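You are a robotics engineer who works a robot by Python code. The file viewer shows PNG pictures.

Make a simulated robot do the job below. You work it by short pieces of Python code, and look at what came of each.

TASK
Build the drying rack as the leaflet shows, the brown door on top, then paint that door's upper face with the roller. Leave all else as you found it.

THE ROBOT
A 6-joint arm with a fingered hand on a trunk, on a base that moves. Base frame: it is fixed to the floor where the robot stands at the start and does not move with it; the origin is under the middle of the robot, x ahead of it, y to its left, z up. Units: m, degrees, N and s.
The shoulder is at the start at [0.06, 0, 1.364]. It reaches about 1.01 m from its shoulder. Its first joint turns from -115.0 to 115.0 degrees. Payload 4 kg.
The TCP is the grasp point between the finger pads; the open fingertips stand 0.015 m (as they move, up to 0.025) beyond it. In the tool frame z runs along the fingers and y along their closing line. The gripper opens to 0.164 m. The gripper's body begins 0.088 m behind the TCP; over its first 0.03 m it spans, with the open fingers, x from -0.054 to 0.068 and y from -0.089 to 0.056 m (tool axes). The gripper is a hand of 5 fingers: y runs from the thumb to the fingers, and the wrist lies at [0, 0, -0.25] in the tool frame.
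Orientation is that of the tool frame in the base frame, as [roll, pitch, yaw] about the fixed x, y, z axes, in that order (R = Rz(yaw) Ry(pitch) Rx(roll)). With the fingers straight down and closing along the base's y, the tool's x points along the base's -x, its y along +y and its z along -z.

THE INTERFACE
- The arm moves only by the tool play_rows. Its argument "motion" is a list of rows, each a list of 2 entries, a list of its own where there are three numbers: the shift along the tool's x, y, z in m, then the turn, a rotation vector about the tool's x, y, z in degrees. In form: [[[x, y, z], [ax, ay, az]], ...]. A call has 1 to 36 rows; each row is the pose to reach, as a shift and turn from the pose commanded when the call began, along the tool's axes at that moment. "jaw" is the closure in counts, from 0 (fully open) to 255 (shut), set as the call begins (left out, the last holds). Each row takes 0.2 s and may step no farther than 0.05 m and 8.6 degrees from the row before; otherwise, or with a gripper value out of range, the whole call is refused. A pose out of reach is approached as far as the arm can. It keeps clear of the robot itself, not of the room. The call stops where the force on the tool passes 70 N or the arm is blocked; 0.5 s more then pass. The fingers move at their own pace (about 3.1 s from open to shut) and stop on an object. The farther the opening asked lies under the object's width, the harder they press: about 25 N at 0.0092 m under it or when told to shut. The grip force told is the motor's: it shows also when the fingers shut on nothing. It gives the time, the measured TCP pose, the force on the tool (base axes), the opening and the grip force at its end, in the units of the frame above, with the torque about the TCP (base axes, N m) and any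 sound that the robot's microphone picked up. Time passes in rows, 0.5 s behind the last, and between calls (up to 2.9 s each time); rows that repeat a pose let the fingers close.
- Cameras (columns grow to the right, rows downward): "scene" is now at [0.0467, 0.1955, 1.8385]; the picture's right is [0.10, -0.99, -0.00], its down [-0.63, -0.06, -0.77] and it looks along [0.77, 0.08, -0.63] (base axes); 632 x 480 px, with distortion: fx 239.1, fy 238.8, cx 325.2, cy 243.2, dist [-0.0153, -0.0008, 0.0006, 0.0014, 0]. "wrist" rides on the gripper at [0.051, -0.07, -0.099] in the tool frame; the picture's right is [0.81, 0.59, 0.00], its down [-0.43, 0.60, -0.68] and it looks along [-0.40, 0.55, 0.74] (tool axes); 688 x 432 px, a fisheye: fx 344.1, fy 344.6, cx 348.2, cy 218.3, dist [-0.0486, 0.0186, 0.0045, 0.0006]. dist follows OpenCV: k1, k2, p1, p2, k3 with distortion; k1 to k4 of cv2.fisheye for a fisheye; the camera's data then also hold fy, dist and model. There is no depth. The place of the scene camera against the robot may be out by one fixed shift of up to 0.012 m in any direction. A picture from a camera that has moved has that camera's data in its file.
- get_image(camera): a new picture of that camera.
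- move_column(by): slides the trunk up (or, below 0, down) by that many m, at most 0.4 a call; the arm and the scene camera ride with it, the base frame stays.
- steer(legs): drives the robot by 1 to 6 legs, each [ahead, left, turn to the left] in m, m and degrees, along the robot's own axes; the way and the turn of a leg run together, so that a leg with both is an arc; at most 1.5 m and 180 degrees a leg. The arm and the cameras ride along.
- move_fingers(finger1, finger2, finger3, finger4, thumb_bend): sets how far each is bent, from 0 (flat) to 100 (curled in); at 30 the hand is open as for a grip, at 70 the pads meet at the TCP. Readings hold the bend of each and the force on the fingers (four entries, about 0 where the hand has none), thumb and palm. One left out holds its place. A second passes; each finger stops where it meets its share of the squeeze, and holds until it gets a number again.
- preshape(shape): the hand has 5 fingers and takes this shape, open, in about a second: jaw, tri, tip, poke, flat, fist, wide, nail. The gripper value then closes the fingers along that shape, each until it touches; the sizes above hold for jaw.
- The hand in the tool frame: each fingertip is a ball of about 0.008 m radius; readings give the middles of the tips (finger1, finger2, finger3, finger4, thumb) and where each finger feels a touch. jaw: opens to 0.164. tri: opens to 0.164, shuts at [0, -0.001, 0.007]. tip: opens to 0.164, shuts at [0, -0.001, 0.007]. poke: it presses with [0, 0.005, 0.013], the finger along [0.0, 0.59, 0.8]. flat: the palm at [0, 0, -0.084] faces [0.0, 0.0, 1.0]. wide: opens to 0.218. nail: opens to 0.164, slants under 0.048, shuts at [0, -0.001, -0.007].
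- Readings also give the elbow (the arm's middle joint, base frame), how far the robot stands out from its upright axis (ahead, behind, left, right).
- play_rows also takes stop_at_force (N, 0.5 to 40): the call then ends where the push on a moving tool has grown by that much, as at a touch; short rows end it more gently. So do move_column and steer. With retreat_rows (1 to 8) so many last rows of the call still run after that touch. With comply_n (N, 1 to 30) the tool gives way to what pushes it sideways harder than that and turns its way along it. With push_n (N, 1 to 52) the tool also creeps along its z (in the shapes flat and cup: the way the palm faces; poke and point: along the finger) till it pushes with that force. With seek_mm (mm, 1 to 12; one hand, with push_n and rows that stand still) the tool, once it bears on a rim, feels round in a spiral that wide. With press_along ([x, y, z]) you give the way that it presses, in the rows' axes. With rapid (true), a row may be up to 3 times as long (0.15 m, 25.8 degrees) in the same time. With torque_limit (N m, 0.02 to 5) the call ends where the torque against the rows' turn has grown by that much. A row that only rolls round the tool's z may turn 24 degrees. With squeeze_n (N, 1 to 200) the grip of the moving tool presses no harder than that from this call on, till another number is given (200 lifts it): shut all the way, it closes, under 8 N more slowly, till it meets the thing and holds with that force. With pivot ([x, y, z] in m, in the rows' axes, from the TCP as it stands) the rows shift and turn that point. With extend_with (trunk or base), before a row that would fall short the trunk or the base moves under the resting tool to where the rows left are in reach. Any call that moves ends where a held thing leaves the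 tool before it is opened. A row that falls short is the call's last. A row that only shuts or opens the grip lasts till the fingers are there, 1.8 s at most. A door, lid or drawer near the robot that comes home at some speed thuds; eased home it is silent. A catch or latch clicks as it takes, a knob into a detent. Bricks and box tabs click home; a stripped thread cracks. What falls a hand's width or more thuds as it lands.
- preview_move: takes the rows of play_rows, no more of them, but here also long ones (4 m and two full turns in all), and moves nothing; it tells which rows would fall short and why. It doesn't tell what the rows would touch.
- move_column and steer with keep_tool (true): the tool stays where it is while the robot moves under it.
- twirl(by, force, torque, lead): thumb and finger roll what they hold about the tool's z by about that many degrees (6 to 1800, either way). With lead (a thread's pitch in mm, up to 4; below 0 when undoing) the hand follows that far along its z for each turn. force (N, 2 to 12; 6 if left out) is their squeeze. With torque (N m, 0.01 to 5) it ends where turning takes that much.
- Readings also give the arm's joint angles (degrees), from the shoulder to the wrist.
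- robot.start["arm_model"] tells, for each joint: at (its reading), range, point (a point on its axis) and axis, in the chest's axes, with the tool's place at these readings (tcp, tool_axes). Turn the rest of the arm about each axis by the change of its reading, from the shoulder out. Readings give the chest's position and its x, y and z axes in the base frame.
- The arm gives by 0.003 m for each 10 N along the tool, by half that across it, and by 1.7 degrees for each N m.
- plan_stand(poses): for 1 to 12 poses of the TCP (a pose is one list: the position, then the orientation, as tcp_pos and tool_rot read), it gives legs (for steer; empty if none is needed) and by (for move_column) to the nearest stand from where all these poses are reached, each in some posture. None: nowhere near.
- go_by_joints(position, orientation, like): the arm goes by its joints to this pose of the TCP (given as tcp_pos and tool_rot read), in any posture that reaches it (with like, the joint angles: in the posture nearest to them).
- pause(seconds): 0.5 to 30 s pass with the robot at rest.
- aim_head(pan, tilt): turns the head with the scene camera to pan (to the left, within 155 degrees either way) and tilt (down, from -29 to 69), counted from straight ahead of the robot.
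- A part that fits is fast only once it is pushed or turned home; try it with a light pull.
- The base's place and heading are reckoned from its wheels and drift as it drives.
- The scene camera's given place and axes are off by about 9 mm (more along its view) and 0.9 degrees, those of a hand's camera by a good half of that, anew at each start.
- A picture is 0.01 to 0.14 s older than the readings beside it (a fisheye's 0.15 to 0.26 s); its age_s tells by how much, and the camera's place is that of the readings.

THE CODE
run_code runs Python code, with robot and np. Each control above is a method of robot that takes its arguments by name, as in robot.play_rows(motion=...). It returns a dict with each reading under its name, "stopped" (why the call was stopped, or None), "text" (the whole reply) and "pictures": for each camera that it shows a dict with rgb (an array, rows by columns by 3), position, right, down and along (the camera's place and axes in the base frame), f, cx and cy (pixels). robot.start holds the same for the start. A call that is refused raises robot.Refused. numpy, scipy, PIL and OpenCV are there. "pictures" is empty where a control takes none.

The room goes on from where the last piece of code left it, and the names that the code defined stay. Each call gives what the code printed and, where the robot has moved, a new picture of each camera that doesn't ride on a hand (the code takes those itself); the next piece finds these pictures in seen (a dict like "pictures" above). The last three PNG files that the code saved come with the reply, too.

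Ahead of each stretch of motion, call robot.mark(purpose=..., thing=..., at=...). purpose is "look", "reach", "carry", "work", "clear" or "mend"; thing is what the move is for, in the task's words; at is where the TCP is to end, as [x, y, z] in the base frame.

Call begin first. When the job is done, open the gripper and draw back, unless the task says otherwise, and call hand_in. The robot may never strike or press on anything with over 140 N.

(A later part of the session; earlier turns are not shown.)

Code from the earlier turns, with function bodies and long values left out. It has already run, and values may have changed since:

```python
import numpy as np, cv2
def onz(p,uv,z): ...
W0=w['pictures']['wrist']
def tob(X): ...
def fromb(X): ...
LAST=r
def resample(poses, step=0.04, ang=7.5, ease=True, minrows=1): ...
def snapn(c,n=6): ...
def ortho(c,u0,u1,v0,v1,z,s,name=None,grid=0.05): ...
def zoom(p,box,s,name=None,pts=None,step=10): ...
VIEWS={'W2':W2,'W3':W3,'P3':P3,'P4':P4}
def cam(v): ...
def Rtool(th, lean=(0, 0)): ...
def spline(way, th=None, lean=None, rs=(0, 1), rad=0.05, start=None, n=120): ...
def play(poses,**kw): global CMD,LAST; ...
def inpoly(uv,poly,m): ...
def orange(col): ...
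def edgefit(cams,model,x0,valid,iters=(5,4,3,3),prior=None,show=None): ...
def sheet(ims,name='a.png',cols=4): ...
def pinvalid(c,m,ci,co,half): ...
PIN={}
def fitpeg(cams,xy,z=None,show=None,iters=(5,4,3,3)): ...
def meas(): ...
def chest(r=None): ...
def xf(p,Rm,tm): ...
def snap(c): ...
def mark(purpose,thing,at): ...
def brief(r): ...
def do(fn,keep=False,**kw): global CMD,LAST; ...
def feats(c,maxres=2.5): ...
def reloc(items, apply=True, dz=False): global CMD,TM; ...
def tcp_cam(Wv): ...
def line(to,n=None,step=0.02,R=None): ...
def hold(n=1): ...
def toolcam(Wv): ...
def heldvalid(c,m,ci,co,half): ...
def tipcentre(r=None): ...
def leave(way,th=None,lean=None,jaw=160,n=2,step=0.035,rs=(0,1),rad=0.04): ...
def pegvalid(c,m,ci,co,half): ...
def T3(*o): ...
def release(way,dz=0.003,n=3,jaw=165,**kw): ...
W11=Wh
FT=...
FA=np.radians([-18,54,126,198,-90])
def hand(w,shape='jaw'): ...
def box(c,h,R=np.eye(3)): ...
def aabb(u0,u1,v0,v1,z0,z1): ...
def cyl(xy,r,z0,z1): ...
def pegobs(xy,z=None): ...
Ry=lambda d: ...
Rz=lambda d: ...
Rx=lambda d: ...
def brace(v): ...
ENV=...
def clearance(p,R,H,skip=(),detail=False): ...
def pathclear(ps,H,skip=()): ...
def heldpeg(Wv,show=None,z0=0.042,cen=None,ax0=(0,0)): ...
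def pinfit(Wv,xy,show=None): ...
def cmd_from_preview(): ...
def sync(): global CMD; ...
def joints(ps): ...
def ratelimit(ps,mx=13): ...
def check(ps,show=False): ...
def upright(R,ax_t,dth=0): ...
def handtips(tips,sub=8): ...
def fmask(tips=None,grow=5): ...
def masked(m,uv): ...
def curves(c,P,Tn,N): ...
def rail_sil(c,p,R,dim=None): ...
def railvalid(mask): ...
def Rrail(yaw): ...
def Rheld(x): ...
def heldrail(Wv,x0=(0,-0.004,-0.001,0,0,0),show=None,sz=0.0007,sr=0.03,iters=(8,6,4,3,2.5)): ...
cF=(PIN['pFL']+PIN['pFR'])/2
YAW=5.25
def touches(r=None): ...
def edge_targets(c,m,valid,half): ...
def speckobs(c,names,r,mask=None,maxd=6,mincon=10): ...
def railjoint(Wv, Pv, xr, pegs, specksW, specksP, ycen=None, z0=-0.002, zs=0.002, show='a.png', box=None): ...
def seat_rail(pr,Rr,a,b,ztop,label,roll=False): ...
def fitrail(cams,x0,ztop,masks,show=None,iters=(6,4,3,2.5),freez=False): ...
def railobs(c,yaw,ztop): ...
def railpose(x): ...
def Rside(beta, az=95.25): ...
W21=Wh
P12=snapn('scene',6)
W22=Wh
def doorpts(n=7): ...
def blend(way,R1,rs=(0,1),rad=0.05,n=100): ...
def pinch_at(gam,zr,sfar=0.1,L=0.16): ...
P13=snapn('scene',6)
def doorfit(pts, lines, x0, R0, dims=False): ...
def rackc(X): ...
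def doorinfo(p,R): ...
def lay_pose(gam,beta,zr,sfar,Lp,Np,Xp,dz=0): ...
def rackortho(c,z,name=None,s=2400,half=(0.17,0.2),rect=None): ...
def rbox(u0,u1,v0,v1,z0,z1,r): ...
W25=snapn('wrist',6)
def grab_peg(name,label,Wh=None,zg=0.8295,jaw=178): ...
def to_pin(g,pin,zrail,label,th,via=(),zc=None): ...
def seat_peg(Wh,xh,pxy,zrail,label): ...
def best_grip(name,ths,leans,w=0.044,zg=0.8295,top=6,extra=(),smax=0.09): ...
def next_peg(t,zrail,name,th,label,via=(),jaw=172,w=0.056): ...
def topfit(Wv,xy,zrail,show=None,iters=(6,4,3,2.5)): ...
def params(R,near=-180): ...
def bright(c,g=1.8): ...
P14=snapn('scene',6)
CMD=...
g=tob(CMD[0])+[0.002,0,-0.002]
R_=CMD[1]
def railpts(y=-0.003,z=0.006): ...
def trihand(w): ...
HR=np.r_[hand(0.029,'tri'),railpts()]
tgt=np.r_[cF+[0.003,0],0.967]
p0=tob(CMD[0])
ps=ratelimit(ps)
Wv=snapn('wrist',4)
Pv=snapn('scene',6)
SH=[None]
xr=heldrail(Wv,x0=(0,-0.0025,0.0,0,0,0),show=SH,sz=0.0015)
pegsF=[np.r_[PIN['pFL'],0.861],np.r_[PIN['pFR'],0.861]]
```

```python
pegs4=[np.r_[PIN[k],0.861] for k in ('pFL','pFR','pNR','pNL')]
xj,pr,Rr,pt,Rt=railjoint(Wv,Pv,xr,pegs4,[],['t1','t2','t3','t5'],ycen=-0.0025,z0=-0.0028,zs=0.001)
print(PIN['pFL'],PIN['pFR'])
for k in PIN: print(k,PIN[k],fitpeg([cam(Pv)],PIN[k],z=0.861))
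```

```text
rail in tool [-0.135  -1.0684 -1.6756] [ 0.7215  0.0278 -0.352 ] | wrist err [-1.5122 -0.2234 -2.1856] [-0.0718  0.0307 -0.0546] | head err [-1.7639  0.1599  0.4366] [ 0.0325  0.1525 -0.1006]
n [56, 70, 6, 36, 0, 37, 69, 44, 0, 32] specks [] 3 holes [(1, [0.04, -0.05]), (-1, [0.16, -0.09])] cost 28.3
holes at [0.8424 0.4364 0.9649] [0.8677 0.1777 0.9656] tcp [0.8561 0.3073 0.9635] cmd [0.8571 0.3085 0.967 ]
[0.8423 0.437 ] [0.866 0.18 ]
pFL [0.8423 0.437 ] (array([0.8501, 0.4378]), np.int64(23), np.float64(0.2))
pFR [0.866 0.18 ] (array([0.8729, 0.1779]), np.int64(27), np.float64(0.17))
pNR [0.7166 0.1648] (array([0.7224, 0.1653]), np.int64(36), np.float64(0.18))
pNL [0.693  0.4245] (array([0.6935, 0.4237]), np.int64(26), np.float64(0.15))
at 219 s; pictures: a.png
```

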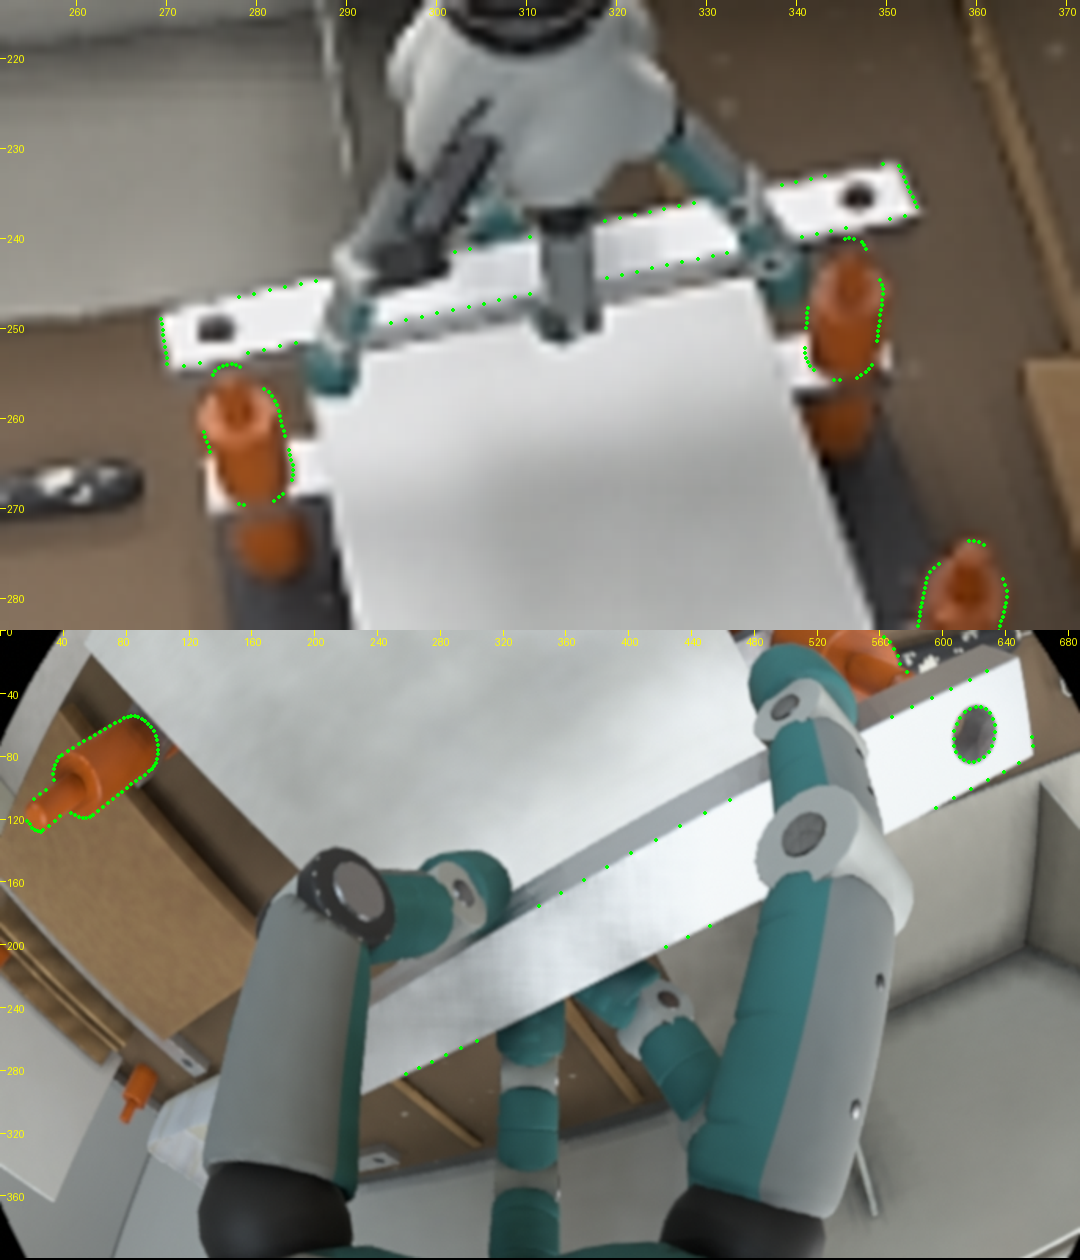

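```python
pn,Rn=seat_rail(pr,Rr,PIN['pFL']+[0.001,.0004],PIN['pFR']+[0.001,-.0012],0.920,'rail')
print(LAST['text'][:400]);print(tob(meas()[0])-tob(pn(0.920)))
Wv=snapn('wrist',3);Pv=snapn('scene',6)
zoom(Wv,(0,0,688,432),1.5,'b.png',step=40);zoom(Pv,(255,220,375,320),8,'a.png')
```

```text
turn [ 0.1484  0.0136 -0.3641] shift [0.1029 1.0242 0.0032] seat tcp [0.8573 0.3095 0.9218]
rows 11 ik err 0.0 q min [-16.  31.   0. 105.   0.  39.  10.] max [-16.  36.   0. 105.   0.  44.  11.] max step 1.0
t 221.9 stopped None tcp [0.8563 0.3092 0.9199] th,lean [-175.2   -0.1    0.4] F [-0.5 -1.   4.2] T [-0.04  0.04  0.01] w 0.0288 gf 24.8 ff [0.0, 14.6, 14.7, 0.0, 29.7, 0.1] q [-16.1, 35.4, 0.0, 105.3, 0.6, 39.3, 10.4]
  > touch: [-, [0.0125, 0.0109, 0.0044], [-0.0106, 0.011, 0.006], -, [0.0002, -0.0166, 0.0056]]
  meas-cmd mm [-1.  -0.3  0.6] deg [ 0.24  0.12 -0.04]
t: 221.9
tcp_pos: [0.908, -0.0291, 0.9199]
tool_rot: [-179.9, -0.4, 73.4]
force: [-0.8, -0.8, 4.2]
ft_torque: [-0.02, 0.05, 0.01]
grip_width: 0.0288
grip_force: 24.8
shape: tri
bend: [27.0, 65.0, 65.0, 27.0, 63.0]
finger forces: [0.0, 14.6, 14.7, 0.0, 29.7, 0.1]
fingertips: [[0.0881, -0.0292, 0.005], [0.0126, 0.0164, 0.0042], [-0.0116, 0.0158, 0.0053], [-0.0881, -0.029, 0.0055], [0.0005, -0.0216, 
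[-0.0011 -0.0015  0.0458]
at 222 s; pictures: scene, b.png, a.png
```

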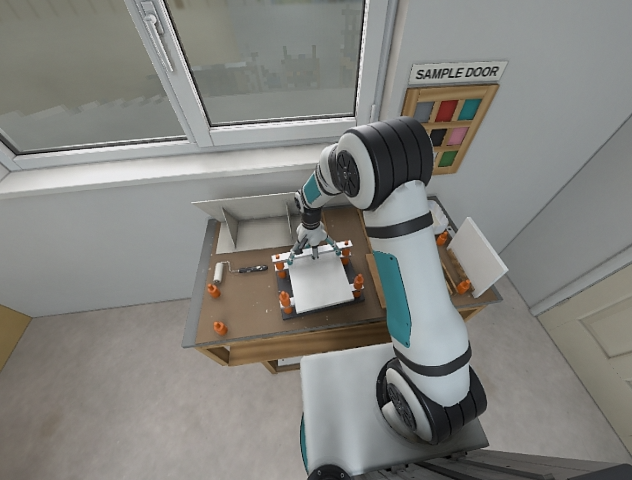

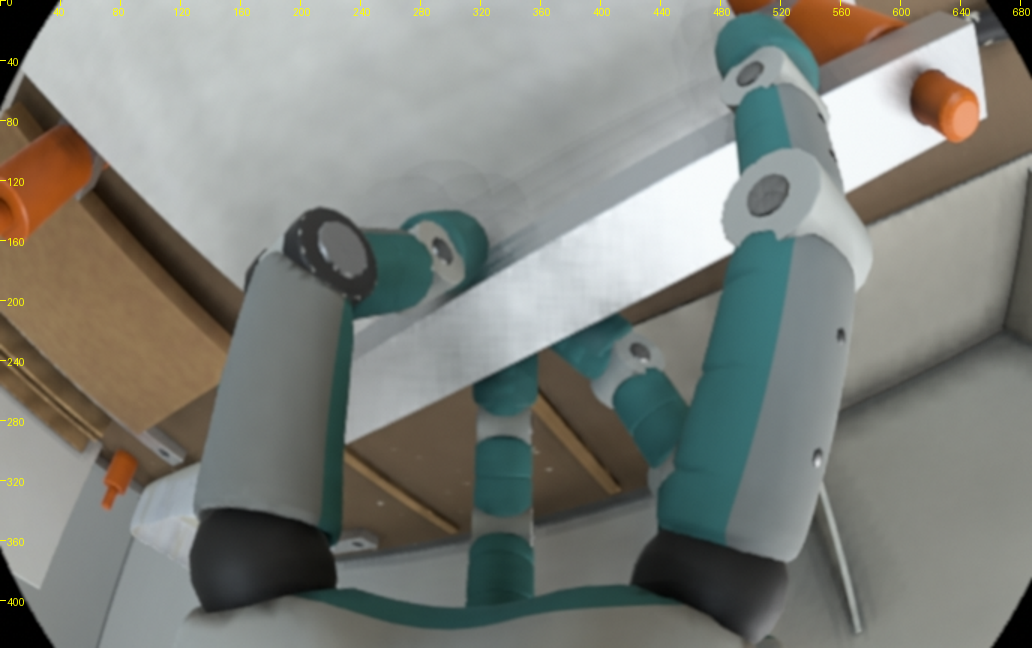

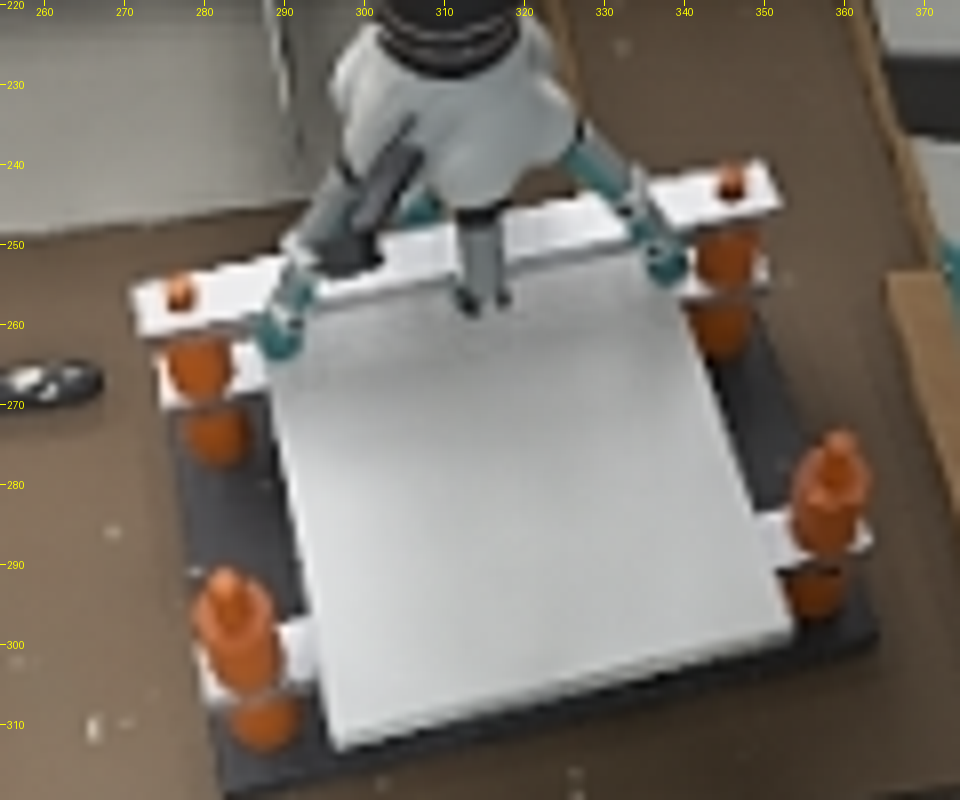

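```python
ENV['railF2']=railobs(cF,YAW,0.920)
print(list(VIEWS.keys()))
for k,v in VIEWS.items(): print(k,tob(v['position']).round(3),tob(v['along']).round(2))
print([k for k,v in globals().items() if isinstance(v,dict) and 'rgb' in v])
for k,v in list(globals().items()):
    if isinstance(v,dict) and 'rgb' in v: print(k,v['model'],tob(v['position']).round(3),tob(v['along']).round(2))
```

```text
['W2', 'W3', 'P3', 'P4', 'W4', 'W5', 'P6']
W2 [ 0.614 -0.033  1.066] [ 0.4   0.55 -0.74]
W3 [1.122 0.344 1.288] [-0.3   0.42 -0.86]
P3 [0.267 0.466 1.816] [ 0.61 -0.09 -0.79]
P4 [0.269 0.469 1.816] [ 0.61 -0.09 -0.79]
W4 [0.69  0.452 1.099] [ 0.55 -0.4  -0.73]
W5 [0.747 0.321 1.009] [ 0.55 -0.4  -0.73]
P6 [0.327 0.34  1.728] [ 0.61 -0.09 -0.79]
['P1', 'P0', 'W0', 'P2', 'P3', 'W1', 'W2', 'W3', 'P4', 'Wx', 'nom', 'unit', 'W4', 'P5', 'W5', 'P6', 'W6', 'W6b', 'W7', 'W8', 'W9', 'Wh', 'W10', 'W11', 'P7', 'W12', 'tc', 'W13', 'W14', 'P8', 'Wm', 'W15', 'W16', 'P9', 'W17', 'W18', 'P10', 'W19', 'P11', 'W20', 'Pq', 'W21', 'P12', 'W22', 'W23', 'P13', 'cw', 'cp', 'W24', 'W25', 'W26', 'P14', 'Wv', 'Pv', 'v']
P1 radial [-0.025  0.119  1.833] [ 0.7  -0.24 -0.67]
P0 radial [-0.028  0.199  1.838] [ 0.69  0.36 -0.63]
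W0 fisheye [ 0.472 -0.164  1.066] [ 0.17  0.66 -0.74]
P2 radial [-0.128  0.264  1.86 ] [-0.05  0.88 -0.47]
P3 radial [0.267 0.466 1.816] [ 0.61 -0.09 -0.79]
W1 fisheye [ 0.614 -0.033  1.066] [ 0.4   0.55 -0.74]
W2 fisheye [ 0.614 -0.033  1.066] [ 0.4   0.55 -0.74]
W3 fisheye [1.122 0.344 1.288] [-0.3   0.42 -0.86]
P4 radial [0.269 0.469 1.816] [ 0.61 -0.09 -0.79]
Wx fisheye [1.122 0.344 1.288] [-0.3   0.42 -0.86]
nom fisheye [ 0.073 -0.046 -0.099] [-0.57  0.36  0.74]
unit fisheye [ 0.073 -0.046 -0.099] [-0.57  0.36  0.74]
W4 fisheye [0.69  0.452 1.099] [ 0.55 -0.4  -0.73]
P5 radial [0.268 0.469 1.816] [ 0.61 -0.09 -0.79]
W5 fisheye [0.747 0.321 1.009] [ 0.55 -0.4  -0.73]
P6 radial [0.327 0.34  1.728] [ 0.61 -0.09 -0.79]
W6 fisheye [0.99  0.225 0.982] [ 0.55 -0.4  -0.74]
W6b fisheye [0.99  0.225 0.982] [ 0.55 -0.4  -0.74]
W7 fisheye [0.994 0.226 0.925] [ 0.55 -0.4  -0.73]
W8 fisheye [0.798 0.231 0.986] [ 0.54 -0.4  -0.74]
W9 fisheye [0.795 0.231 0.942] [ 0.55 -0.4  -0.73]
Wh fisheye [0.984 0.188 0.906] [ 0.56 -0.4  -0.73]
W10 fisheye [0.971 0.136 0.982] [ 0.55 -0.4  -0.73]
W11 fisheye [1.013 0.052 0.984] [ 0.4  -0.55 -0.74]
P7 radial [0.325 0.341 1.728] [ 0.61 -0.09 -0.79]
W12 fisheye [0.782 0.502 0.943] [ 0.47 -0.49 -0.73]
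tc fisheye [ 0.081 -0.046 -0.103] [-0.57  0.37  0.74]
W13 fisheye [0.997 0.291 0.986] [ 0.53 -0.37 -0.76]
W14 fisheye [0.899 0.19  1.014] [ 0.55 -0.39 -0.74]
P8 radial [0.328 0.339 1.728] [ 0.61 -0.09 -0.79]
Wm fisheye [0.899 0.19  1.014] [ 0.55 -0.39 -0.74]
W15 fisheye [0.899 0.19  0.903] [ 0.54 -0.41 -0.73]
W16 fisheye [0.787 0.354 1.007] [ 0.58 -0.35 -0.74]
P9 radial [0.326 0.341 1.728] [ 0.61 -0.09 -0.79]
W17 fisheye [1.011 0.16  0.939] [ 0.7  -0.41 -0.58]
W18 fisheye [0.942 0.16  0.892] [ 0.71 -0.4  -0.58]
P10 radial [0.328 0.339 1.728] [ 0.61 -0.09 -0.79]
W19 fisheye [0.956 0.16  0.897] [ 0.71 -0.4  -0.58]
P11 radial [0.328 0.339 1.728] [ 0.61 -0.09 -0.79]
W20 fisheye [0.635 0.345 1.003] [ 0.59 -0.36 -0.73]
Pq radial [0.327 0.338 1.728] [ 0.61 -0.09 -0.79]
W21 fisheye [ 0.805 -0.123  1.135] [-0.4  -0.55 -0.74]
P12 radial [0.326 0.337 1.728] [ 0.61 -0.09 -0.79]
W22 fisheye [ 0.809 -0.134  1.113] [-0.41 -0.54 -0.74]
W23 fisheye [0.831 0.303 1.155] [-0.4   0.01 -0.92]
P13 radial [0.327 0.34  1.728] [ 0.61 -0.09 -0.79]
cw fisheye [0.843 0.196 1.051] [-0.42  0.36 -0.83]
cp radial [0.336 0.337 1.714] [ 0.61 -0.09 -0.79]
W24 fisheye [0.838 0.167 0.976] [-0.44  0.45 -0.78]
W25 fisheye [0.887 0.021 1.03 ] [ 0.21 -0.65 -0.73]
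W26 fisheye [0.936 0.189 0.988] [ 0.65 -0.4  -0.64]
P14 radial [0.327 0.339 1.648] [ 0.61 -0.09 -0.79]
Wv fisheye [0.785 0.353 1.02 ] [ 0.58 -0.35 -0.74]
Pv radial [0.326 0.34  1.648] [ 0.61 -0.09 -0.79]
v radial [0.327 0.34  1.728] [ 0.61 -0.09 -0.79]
at 222 s; pictures: none, as the robot has not moved
```

```python
ims=[]
for c in (P12,P13,P14):
    ims.append(zoom(c,(355,185,525,335),3.2))
sheet(ims+[ortho(cam(P13),0.6,1.22,-0.42,0.14,0.80,770)],'a.png',cols=2)
sheet([zoom(bright(W25),(0,0,688,432),1.3,step=40),zoom(bright(W21),(0,0,688,432),1.3,step=40)],'b.png',cols=1)
sheet([zoom(bright(W11),(0,0,688,432),1.3,step=40),zoom(bright(W0),(0,0,688,432),1.3,step=40)],'c.png',cols=1)
```

```text
at 222 s; pictures: a.png, b.png, c.png
```

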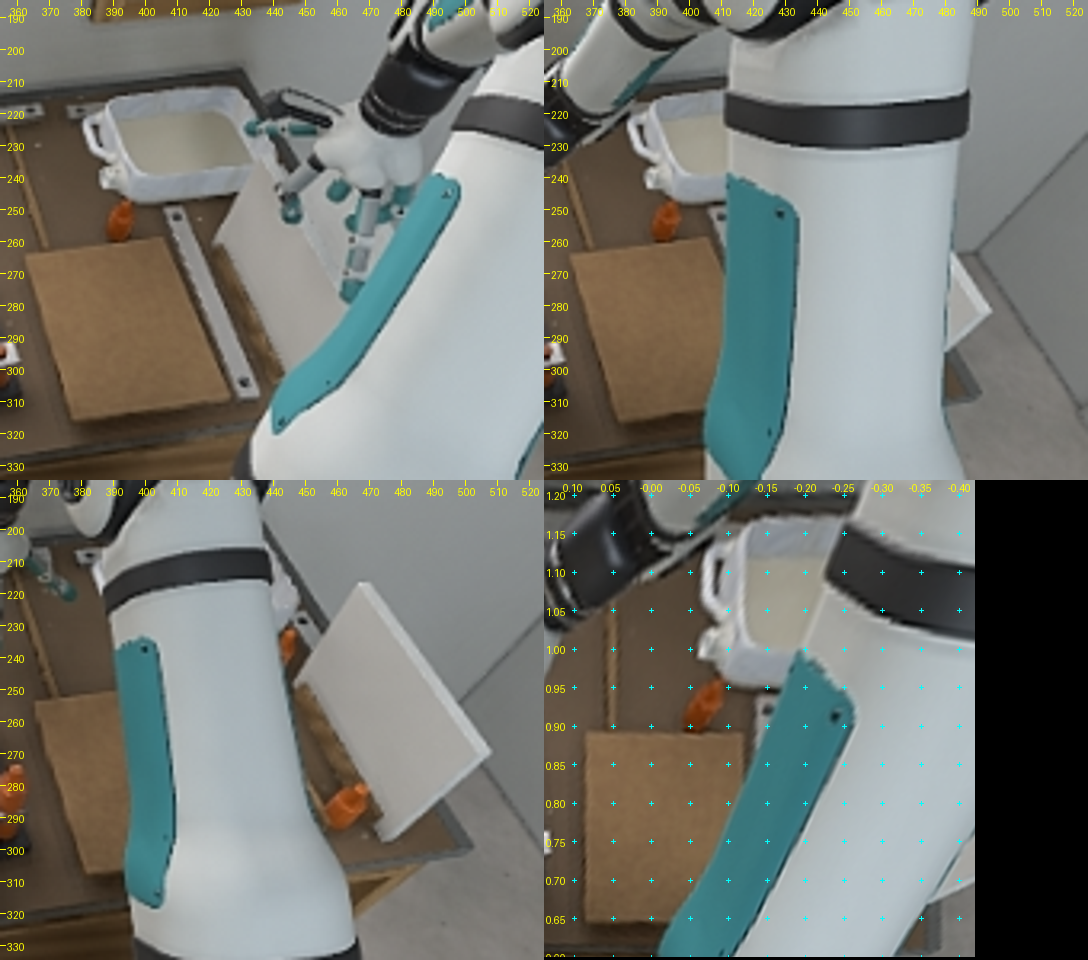

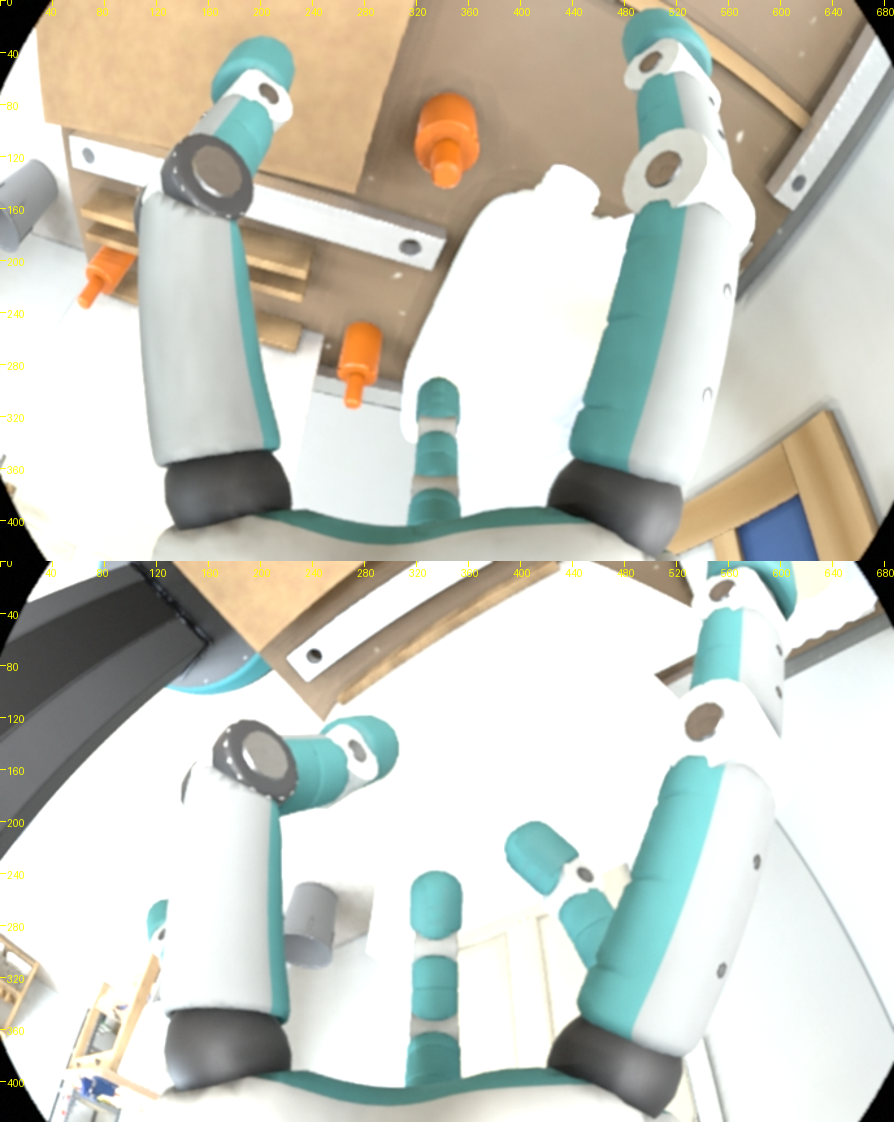

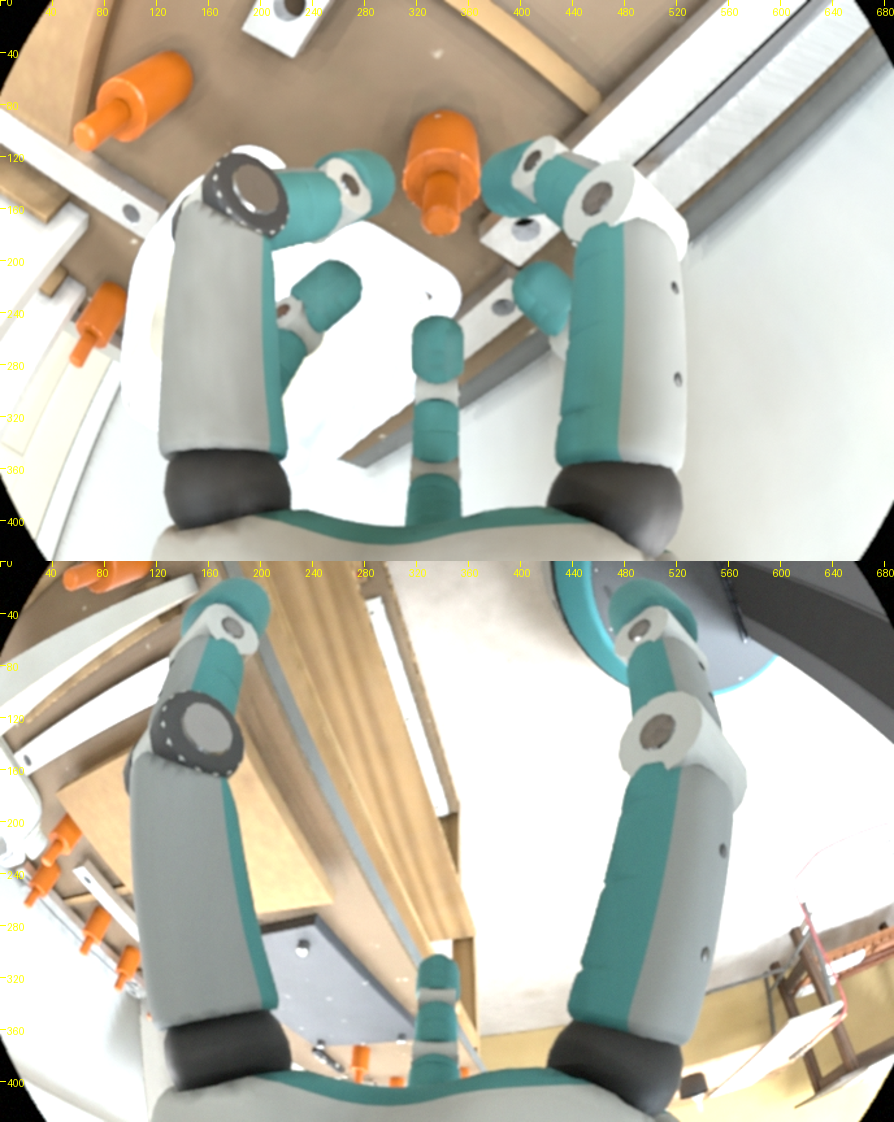

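```python
sheet([zoom(W21,(120,0,460,150),3.2,step=20),zoom(W22,(120,0,460,150),3.2,step=20)],'a.png',cols=1)
sheet([zoom(W0,(0,0,360,400),2.6,step=20)],'b.png',cols=1)
sheet([zoom(W25,(0,60,380,330),2.8,step=20)],'c.png',cols=1)
print(FT,np.degrees(FA))
```

```text
[[ 0.008   0.047  -0.039   0.021  -0.01    0.006 ]
 [ 0.0195  0.053  -0.04    0.03   -0.01    0.006 ]
 [ 0.039   0.066  -0.043   0.049  -0.011   0.006 ]
 [ 0.09    0.0725 -0.047   0.085  -0.013   0.007 ]
 [ 0.1187  0.087  -0.06    0.107  -0.028  -0.011 ]] [-18.  54. 126. 198. -90.]
at 222 s; pictures: a.png, b.png, c.png
```

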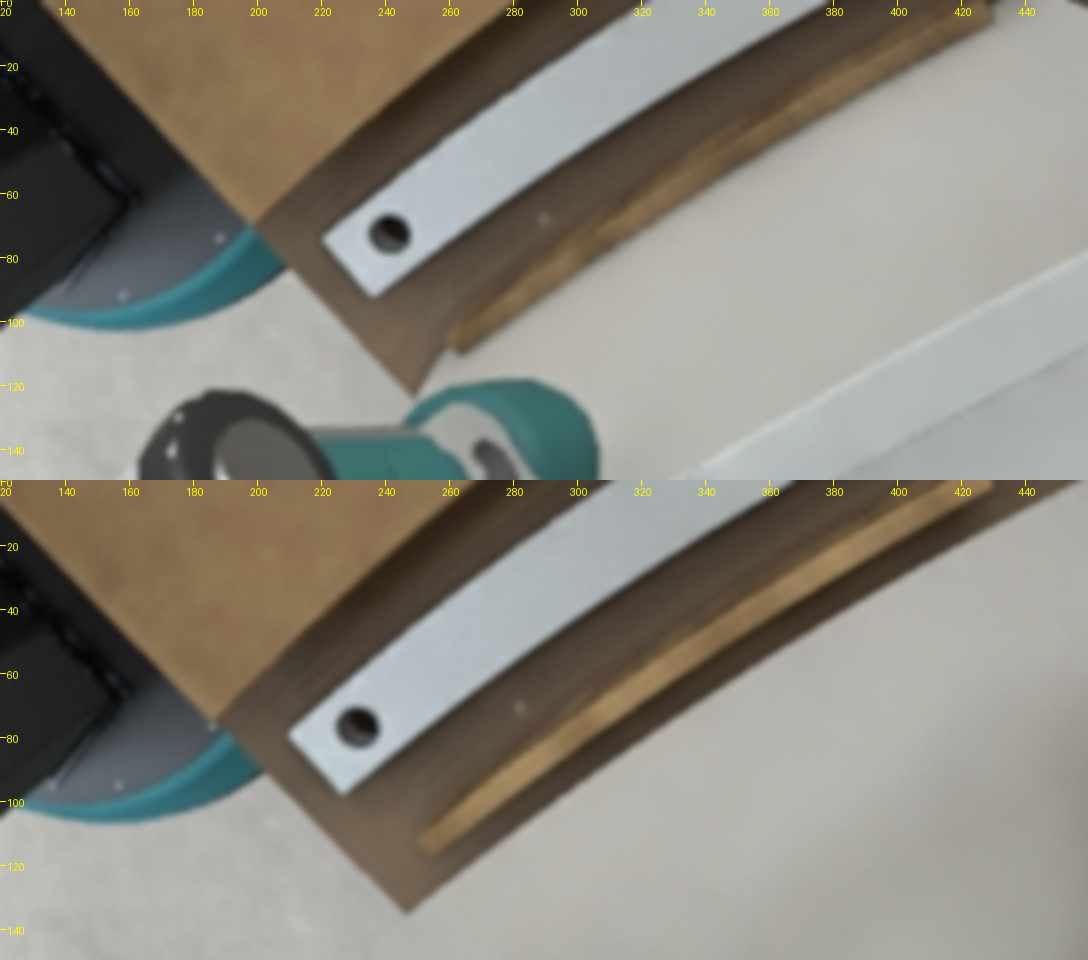

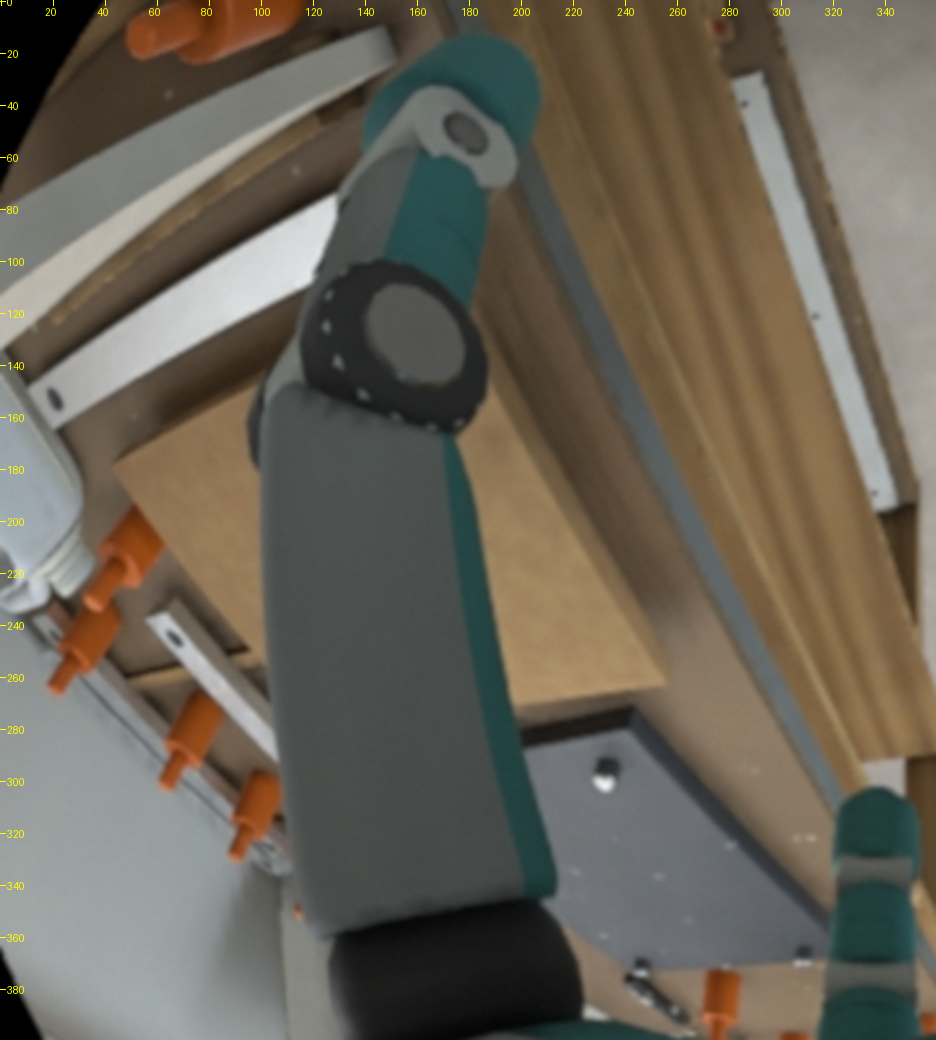

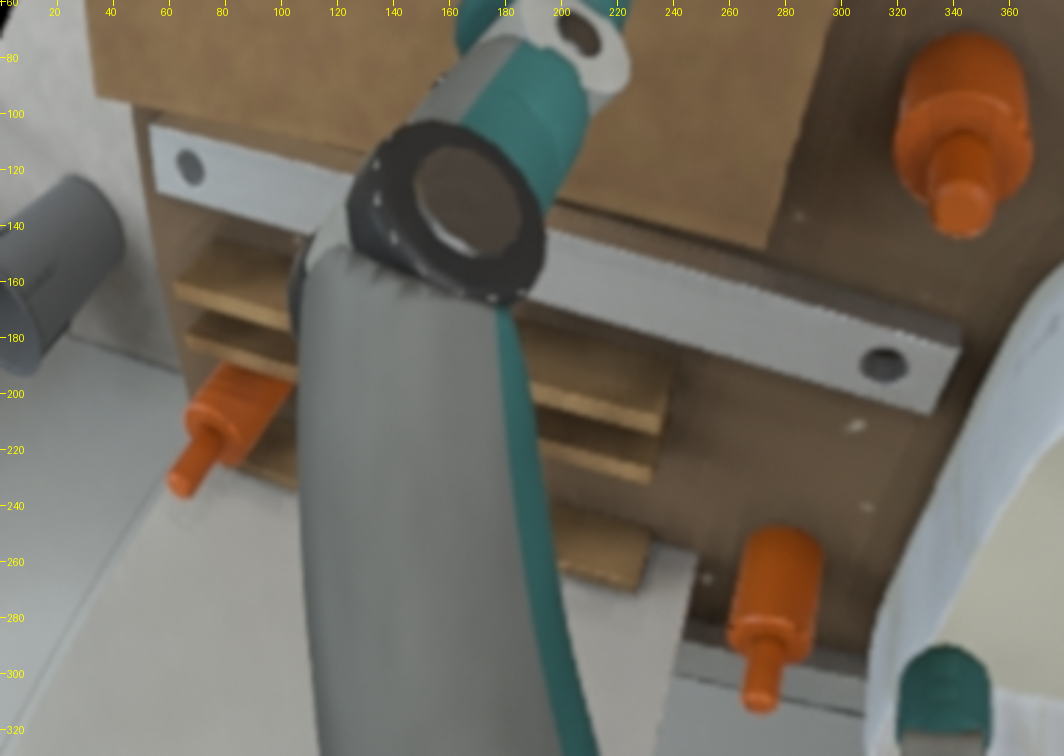

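```python
for v,pts in ((W21,[(248,123),(203,74)]),(W22,[(247,135),(190,79)])): print('edge',tob(onz(cam(v),pts,0.786)).round(4))
print('door corner',T3((W21,(198.5,70)),(W25,(34.5,94))),T3((W22,(187,74.5)),(W25,(34.5,94))))
print('door far corner',tob(onz(cam(W25),[(273,148)],0.818)))
print('slat1',tob(onz(cam(W25),[(62,161.5),(63,167),(235.5,208),(234,213)],0.818)).round(4),tob(onz(cam(W22),[(250.5,112.5),(254.5,117),(420,2),(429,3)],0.818)).round(4))
print('rail near hole',T3((W22,(231.5,77)),(W25,(68,119.5))),'far',tob(onz(cam(W25),[(315.5,190)],0.800)))
def hand5(rs):
    P=[]
    for i,a_ in enumerate(FA):
        rt=rs[i]
        f=[np.interp(rt,FT[:,0],FT[:,k]) for k in range(1,6)];e=np.array([np.cos(a_),np.sin(a_),0])
        J=[(0.045,-0.085,0.013),(f[0],f[1],0.012),(f[2],f[3],0.0095),(rt,f[4],0.0088)]
        for k in range(3):
            for s in np.linspace(0,1,6)[:(6 if k==2 else 5)]:
                j=np.array(J[k])*(1-s)+np.array(J[k+1])*s;P.append(np.r_[e*j[0]+[0,0,j[1]],j[2],i])
    H=hand(0.03);return np.r_[np.array(P),H[H[:,4]>=5]]
def tipof(rs,i): return np.array([rs[i]*np.cos(FA[i]),rs[i]*np.sin(FA[i]),0.006])
rs=[0.008,0.008,0.008,0.008,0.014];H=hand5(rs)
for th in (-180,-195,-165):
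  for ln in ((35,0),(30,0),(25,0),(20,0),(30,-8)):
    R=Rtool(th,ln);o=[]
    for u,v in ((0.9215,-0.1535),(0.89,-0.150),(0.85,-0.147),(0.78,-0.146)):
        p=fromb([u,v,0.805])-R@tipof(rs,4);o.append(clearance(p,R,H,('rail4','bench'),True)[0])
    print(th,ln,o,[round(float((R@(tipof(rs,i)-tipof(rs,4)))[2]*1000),1) for i in range(4)])
```

```text
edge [[ 0.6169 -0.1952  0.786 ]
 [ 0.6185 -0.1141  0.786 ]]
edge [[ 0.6178 -0.2078  0.786 ]
 [ 0.6166 -0.1146  0.786 ]]
door corner (array([ 0.6374, -0.1088,  0.8195]), [(1.0, -0.1), (-0.9, -0.5)]) (array([ 0.6365, -0.1106,  0.8175]), [(-0.1, 0.1), (0.2, 0.1)])
door far corner [[ 0.8769 -0.112   0.818 ]]
slat1 [[ 0.6608 -0.182   0.818 ]
 [ 0.6605 -0.189   0.818 ]
 [ 0.8563 -0.1813  0.818 ]
 [ 0.8556 -0.1877  0.818 ]] [[ 0.6577 -0.1845  0.818 ]
 [ 0.6574 -0.1907  0.818 ]
 [ 0.8462 -0.1889  0.818 ]
 [ 0.8525 -0.1935  0.818 ]]
rail near hole (array([ 0.6593, -0.1458,  0.7967]), [(0.4, -0.0), (-0.3, -0.1)]) far [[ 0.9203 -0.1541  0.8   ]]
-180 (35, 0) [('tray', 0.0024, 1), ('brown', 0.0053, 0), ('slat1', 0.0023, 3), ('slat1', 0.0026, 3)] [6.6, 11.7, 11.7, 6.6]
-180 (30, 0) [('tray', -0.0028, 1), ('brown', 0.0061, 0), ('slat1', 0.0027, 3), ('slat1', 0.0034, 3)] [5.8, 10.2, 10.2, 5.8]
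-180 (25, 0) [('tray', -0.0078, 1), ('brown', 0.0072, 0), ('slat1', 0.003, 3), ('slat1', 0.0037, 3)] [4.9, 8.7, 8.7, 4.9]
-180 (20, 0) [('tray', -0.0125, 1), ('brown', 0.0083, 0), ('slat1', 0.0031, 3), ('slat1', 0.0039, 3)] [3.9, 7.0, 7.0, 3.9]
-180 (30, -8) [('tray', -0.0046, 1), ('brown', 0.0009, 0), ('brown', -0.001, 0), ('brown', -0.0013, 0)] [4.7, 9.6, 10.8, 6.8]
-195 (35, 0) [('tray', -0.0007, 1), ('slat1', 0.0026, 3), ('slat1', -0.0019, 3), ('slat1', -0.0014, 3)] [7.5, 12.0, 10.6, 5.3]
-195 (30, 0) [('tray', -0.0064, 1), ('slat1', 0.0057, 3), ('slat1', -0.0005, 3), ('slat1', -0.0001, 3)] [6.6, 10.5, 9.3, 4.6]
-195 (25, 0) [('tray', -0.0118, 1), ('slat1', 0.0086, 3), ('slat1', 0.0006, 3), ('slat1', 0.0011, 3)] [5.5, 8.9, 7.8, 3.9]
-195 (20, 0) [('tray', -0.0147, 1), ('slat1', 0.0115, 3), ('slat1', 0.0011, 3), ('slat1', 0.0019, 3)] [4.5, 7.2, 6.3, 3.1]
-195 (30, -8) [('tray', -0.0074, 1), ('brown', 0.0074, 0), ('brown', 0.0035, 0), ('brown', 0.0031, 0)] [6.0, 10.6, 10.6, 5.9]
-165 (35, 0) [('tray', -0.0007, 2), ('brown', 0.0011, 0), ('brown', -0.0002, 0), ('brown', -0.0008, 0)] [5.3, 10.6, 12.0, 7.5]
-165 (30, 0) [('tray', -0.0064, 2), ('brown', 0.0029, 0), ('brown', 0.001, 0), ('brown', 0.0004, 0)] [4.6, 9.3, 10.5, 6.6]
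-165 (25, 0) [('tray', -0.0118, 2), ('brown', 0.004, 0), ('brown', 0.0021, 0), ('brown', 0.0016, 0)] [3.9, 7.8, 8.9, 5.5]
-165 (20, 0) [('tray', -0.0147, 2), ('brown', 0.0049, 0), ('brown', 0.0032, 0), ('brown', 0.0027, 0)] [3.1, 6.3, 7.2, 4.5]
-165 (30, -8) [('tray', -0.0056, 2), ('brown', -0.0029, 0), ('brown', -0.0043, 0), ('brown', -0.0049, 0)] [3.2, 7.9, 10.4, 7.1]
at 222 s; pictures: none, as the robot has not moved
```

```python
ENV['bench']=aabb(0.617,1.216,-0.39,0.79,0.70,0.786)
p0=tob(CMD[0]);R_=CMD[1]
hov=np.array([0.895,-0.135,0.872])
ps=[(fromb(p0+[0,0,0.0015]),R_)]*3+resample(spline([p0+[0,0,0.075],[0.865,0.12,0.995],[0.875,-0.09,0.95],hov],th=-180,lean=(38,0),rs=(0.25,0.9),rad=0.06),step=0.045)
ps=ratelimit(ps);print(check(ps,True));pathclear(ps[4:],hand(0.05,'tri'))
R38=Rtool(-180,(38,0))
Q,E=joints(ps+[(fromb([u,-0.15,0.805])-R38@tipof(rs,4),R38) for u in (0.92,0.88,0.84,0.8,0.775)]+[(fromb([0.625,-0.146,0.85]),Rtool(th,(11,0))) for th in (-200,-230,-270)]+[(fromb([0.625,-0.146,0.803]),Rtool(-270,(11,0)))]);print(Q[-9:].round(0),E[-9:].round(2))
print(clearance(fromb(hov),R38,hand(0.05,'tri'),(),True),clearance(fromb(hov),R38,hand(0.08),(),True))
```

```text
rows 23 ik err 0.0 q min [ -16.   21.    0.  105.    0.   14. -136.] max [ 37.  46.   0. 121. 104.  46.  11.] max step 13.0
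[[ -16.   36.    0.  105.    0.   39.   11.]
 [ -16.   36.    0.  105.    0.   39.   11.]
 [ -16.   36.    0.  105.    0.   39.   11.]
 [ -16.   36.    0.  105.    0.   39.   11.]
 [ -16.   33.    0.  105.    0.   41.   11.]
 [ -14.   29.    0.  106.    0.   45.    9.]
 [ -10.   27.    0.  107.    0.   46.    5.]
 [  -5.   26.    0.  108.    0.   45.    0.]
 [  -0.   24.    0.  112.    0.   40.   -4.]
 [   5.   22.    0.  115.    2.   34.  -10.]
 [  10.   21.    0.  118.    7.   26.  -19.]
 [  13.   22.    0.  119.   11.   22.  -26.]
 [  16.   22.    0.  120.   19.   19.  -35.]
 [  18.   23.    0.  121.   26.   17.  -44.]
 [  20.   23.    0.  121.   34.   15.  -54.]
 [  22.   24.    0.  121.   44.   14.  -65.]
 [  24.   25.    0.  121.   55.   14.  -77.]
 [  26.   26.    0.  121.   65.   14.  -89.]
 [  28.   27.    0.  121.   75.   15. -100.]
 [  30.   29.    0.  120.   85.   17. -112.]
 [  33.   32.    0.  119.   93.   19. -122.]
 [  36.   38.    0.  115.  102.   22. -133.]
 [  37.   43.    0.  110.  103.   23. -136.]
 [  37.   46.    0.  108.  104.   23. -136.]]
2.2823174895236848e-11
clearance 18 [('white2', 0.0203, 3), ('tray', 0.0279, 2), ('brown', 0.0295, 4), ('slat3', 0.0366, 3)]
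[[  37.   56.    0.   98.  105.   23. -137.]
 [  39.   54.    0.  104.  110.   25. -145.]
 [  43.   51.    0.  110.  113.   27. -152.]
 [  46.   50.    0.  115.  115.   30. -157.]
 [  49.   49.    0.  118.  115.   31. -161.]
 [  54.   34.    0.  129.   40.   14.  -73.]
 [  54.   34.    0.  129.   40.   14.  -43.]
 [  54.   34.    0.  129.   40.   14.   -3.]
 [  54.   41.    0.  127.   58.   11.  -22.]] [0. 0. 0. 0. 0. 0. 0. 0. 0.]
[('white2', 0.0203, 3), ('tray', 0.0279, 2), ('brown', 0.0295, 4), ('slat3', 0.0366, 3)] [('brown', 0.023, 4), ('tray', 0.0272, 2), ('rail4', 0.0289, 4), ('slat1', 0.0413, 3)]
at 222 s; pictures: none, as the robot has not moved
```

```python
print([j['range'] for j in robot.start['arm_model']['joints']] if 'joints' in robot.start['arm_model'] else robot.start['arm_model'])
mark('clear','rail',p0+[0,0,0.075])
play(ps[:7],jaw=180)
mark('reach','rail',hov)
play(ps[7:])
do(robot.move_fingers,keep=True,finger1=70,finger2=70,finger3=70,finger4=70,thumb_bend=67)
print(LAST['text'][:700])
Wv=snapn('wrist',3);Pv=snapn('scene',4)
zoom(Wv,(0,0,688,432),1.5,'a.png',step=40)
```

```text
{'at': [34.56, 44.7, 0.0, 115.68, -0.08, 19.6, -124.49], 'range': [[-112.0, 112.0], [-18.0, 155.0], [0.0, 0.0], [2.0, 147.0], [-164.0, 164.0], [-81.0, 81.0], [-172.0, 172.0]], 'point': [[0.0583, 0.0004, -0.0996], [0.0582, 0.0004, 0.0004], [0.1194, -0.0418, 0.0757], [0.2851, -0.156, 0.2241], [0.3512, -0.2015, 0.1154], [0.4275, -0.254, -0.1434], [0.4276, -0.254, -0.2134]], 'axis': [[0.0013, -0.0003, -1.0], [0.5673, 0.8235, 0.0005], [0.0, 0.0, 0.0], [0.5673, 0.8235, 0.0005], [0.2777, -0.1907, -0.9415], [0.5663, 0.8242, 0.0001], [0.0013, -0.0008, -1.0]], 'slides': [False, False, False, False, False, False, False], 'tcp': [0.4279, -0.2542, -0.3934], 'tool_axes': [[-1.0, 0.0001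, -0.0013], [0.0001, 1.0, -0.0008], [0.0013, -0.0008, -1.0]]}
t 223.8 stopped None tcp [0.8605 0.2107 0.9962] th,lean [-175.2    1.     0.5] F [ 0.5  0.2 -0.3] T [-0.02 -0.01  0.02] w 0.0493 gf 0.0 ff [0.1, 0.0, 0.0, 0.0, 0.1, 0.1] q [-5.3, 25.1, 0.0, 108.7, 0.7, 45.2, -0.4]
  meas-cmd mm [-0.8 -0.2  1.5] deg [0.34 0.05 0.09]
t 228.2 stopped None tcp [ 0.8966 -0.1344  0.8709] th,lean [-180.3   38.    -0.1] F [-0.3 -0.6 -0.4] T [0.03 0.   0.01] w 0.049 gf 0.1 ff [0.0, 0.0, 0.1, 0.0, 0.0, 0.0] q [37.3, 45.3, 0.0, 108.8, 104.1, 22.9, -136.4]
  meas-cmd mm [ 1.6  0.6 -1.1] deg [ 0.1  -0.   -0.26]
t 229.4 stopped None tcp [ 0.8966 -0.1344  0.8708] th,lean [-180.3   38.    -0.1] F [ 0.1 -0.1  0.4] T [-0.01 -0.03 -0.02] w 0.0585 gf 0.0 ff [0.0, 0.0, 0.1, 0.0, 0.0, 0.1] q [37.3, 45.3, 0.0, 108.7, 104.1, 22.9, -136.4]
  > mean force: [0.08, -0.05, 0.04]
t: 229.4
tcp_pos: [0.7834, -0.4567, 0.8708]
tool_rot: [142.0, -0.1, 68.3]
force: [0.1, -0.1, 0.4]
mean force: [0.08, -0.05, 0.04]
ft_torque: [-0.02, -0.02, -0.02]
grip_width: 0.0585
grip_force: 0.0
shape: fingers
bend: [35.0, 67.0, 67.0, 35.0, 68.0]
finger forces: [0.0, 0.0, 0.1, 0.0, 0.0, 0.1]
fingertips: [[0.0727, -0.0232, 0.0134], [0.0081, 0.0111, 0.0079], [-0.007, 0.0098, 0.0081], [-0.0747, -0.024, 0.0111], [0.0002, -0.0135, 0.0067]]
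joint angles: [37.3, 45.3, 0.0, 108.7, 104.1, 22.9, -136.4]
elbow: [0.5326, -0.2185, 1.415]
trunk travel left (down, up): [-0.723, 0.267]
robot x, y, heading: [0.334, 0.0465, -22.0]
stands out: [0.633, 0.351, 0.314, 0.382]
chest position: [0.3327, 0.0419, 1.
at 229 s; pictures: scene, a.png
```

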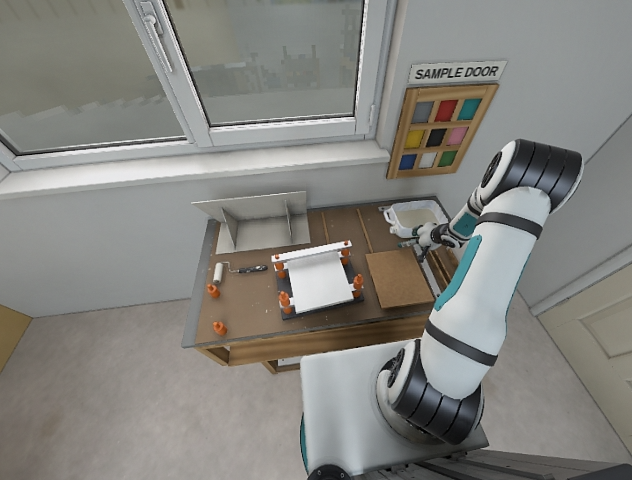

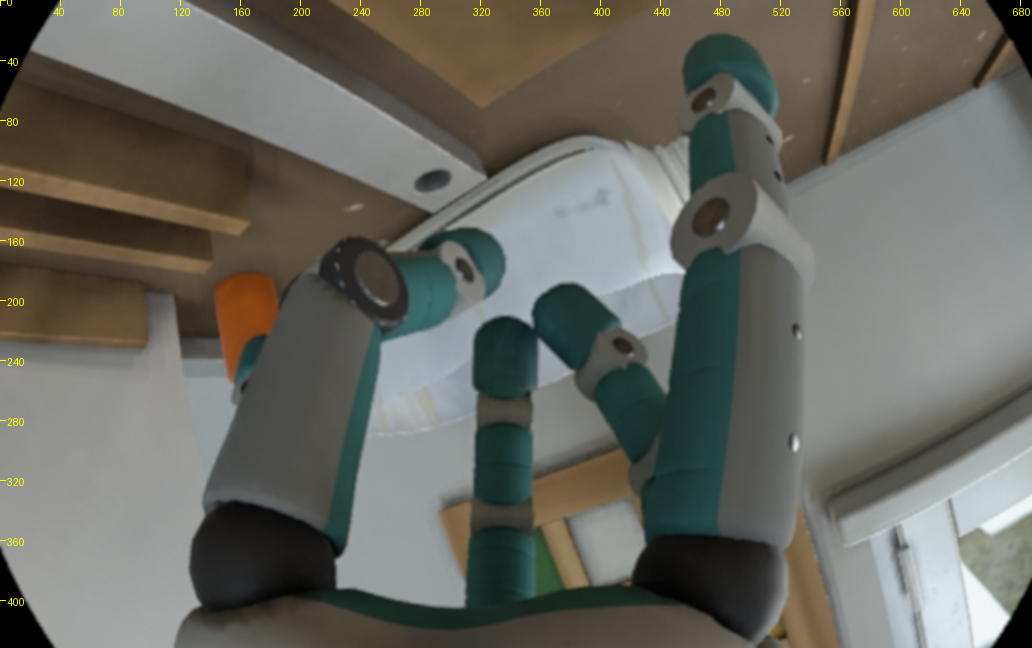

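```python
r=robot.get_image(camera='wrist');print(r['text'][:900]);print([k for k in r])
Wv=snapn('wrist',3)
zoom(Wv,(0,0,688,432),1.5,'a.png',step=40);zoom(Wv,(180,40,420,220),4,'b.png',step=10)
```

```text
taken
['stopped', 'text', 'taken', 'pictures']
at 229 s; pictures: a.png, b.png
```

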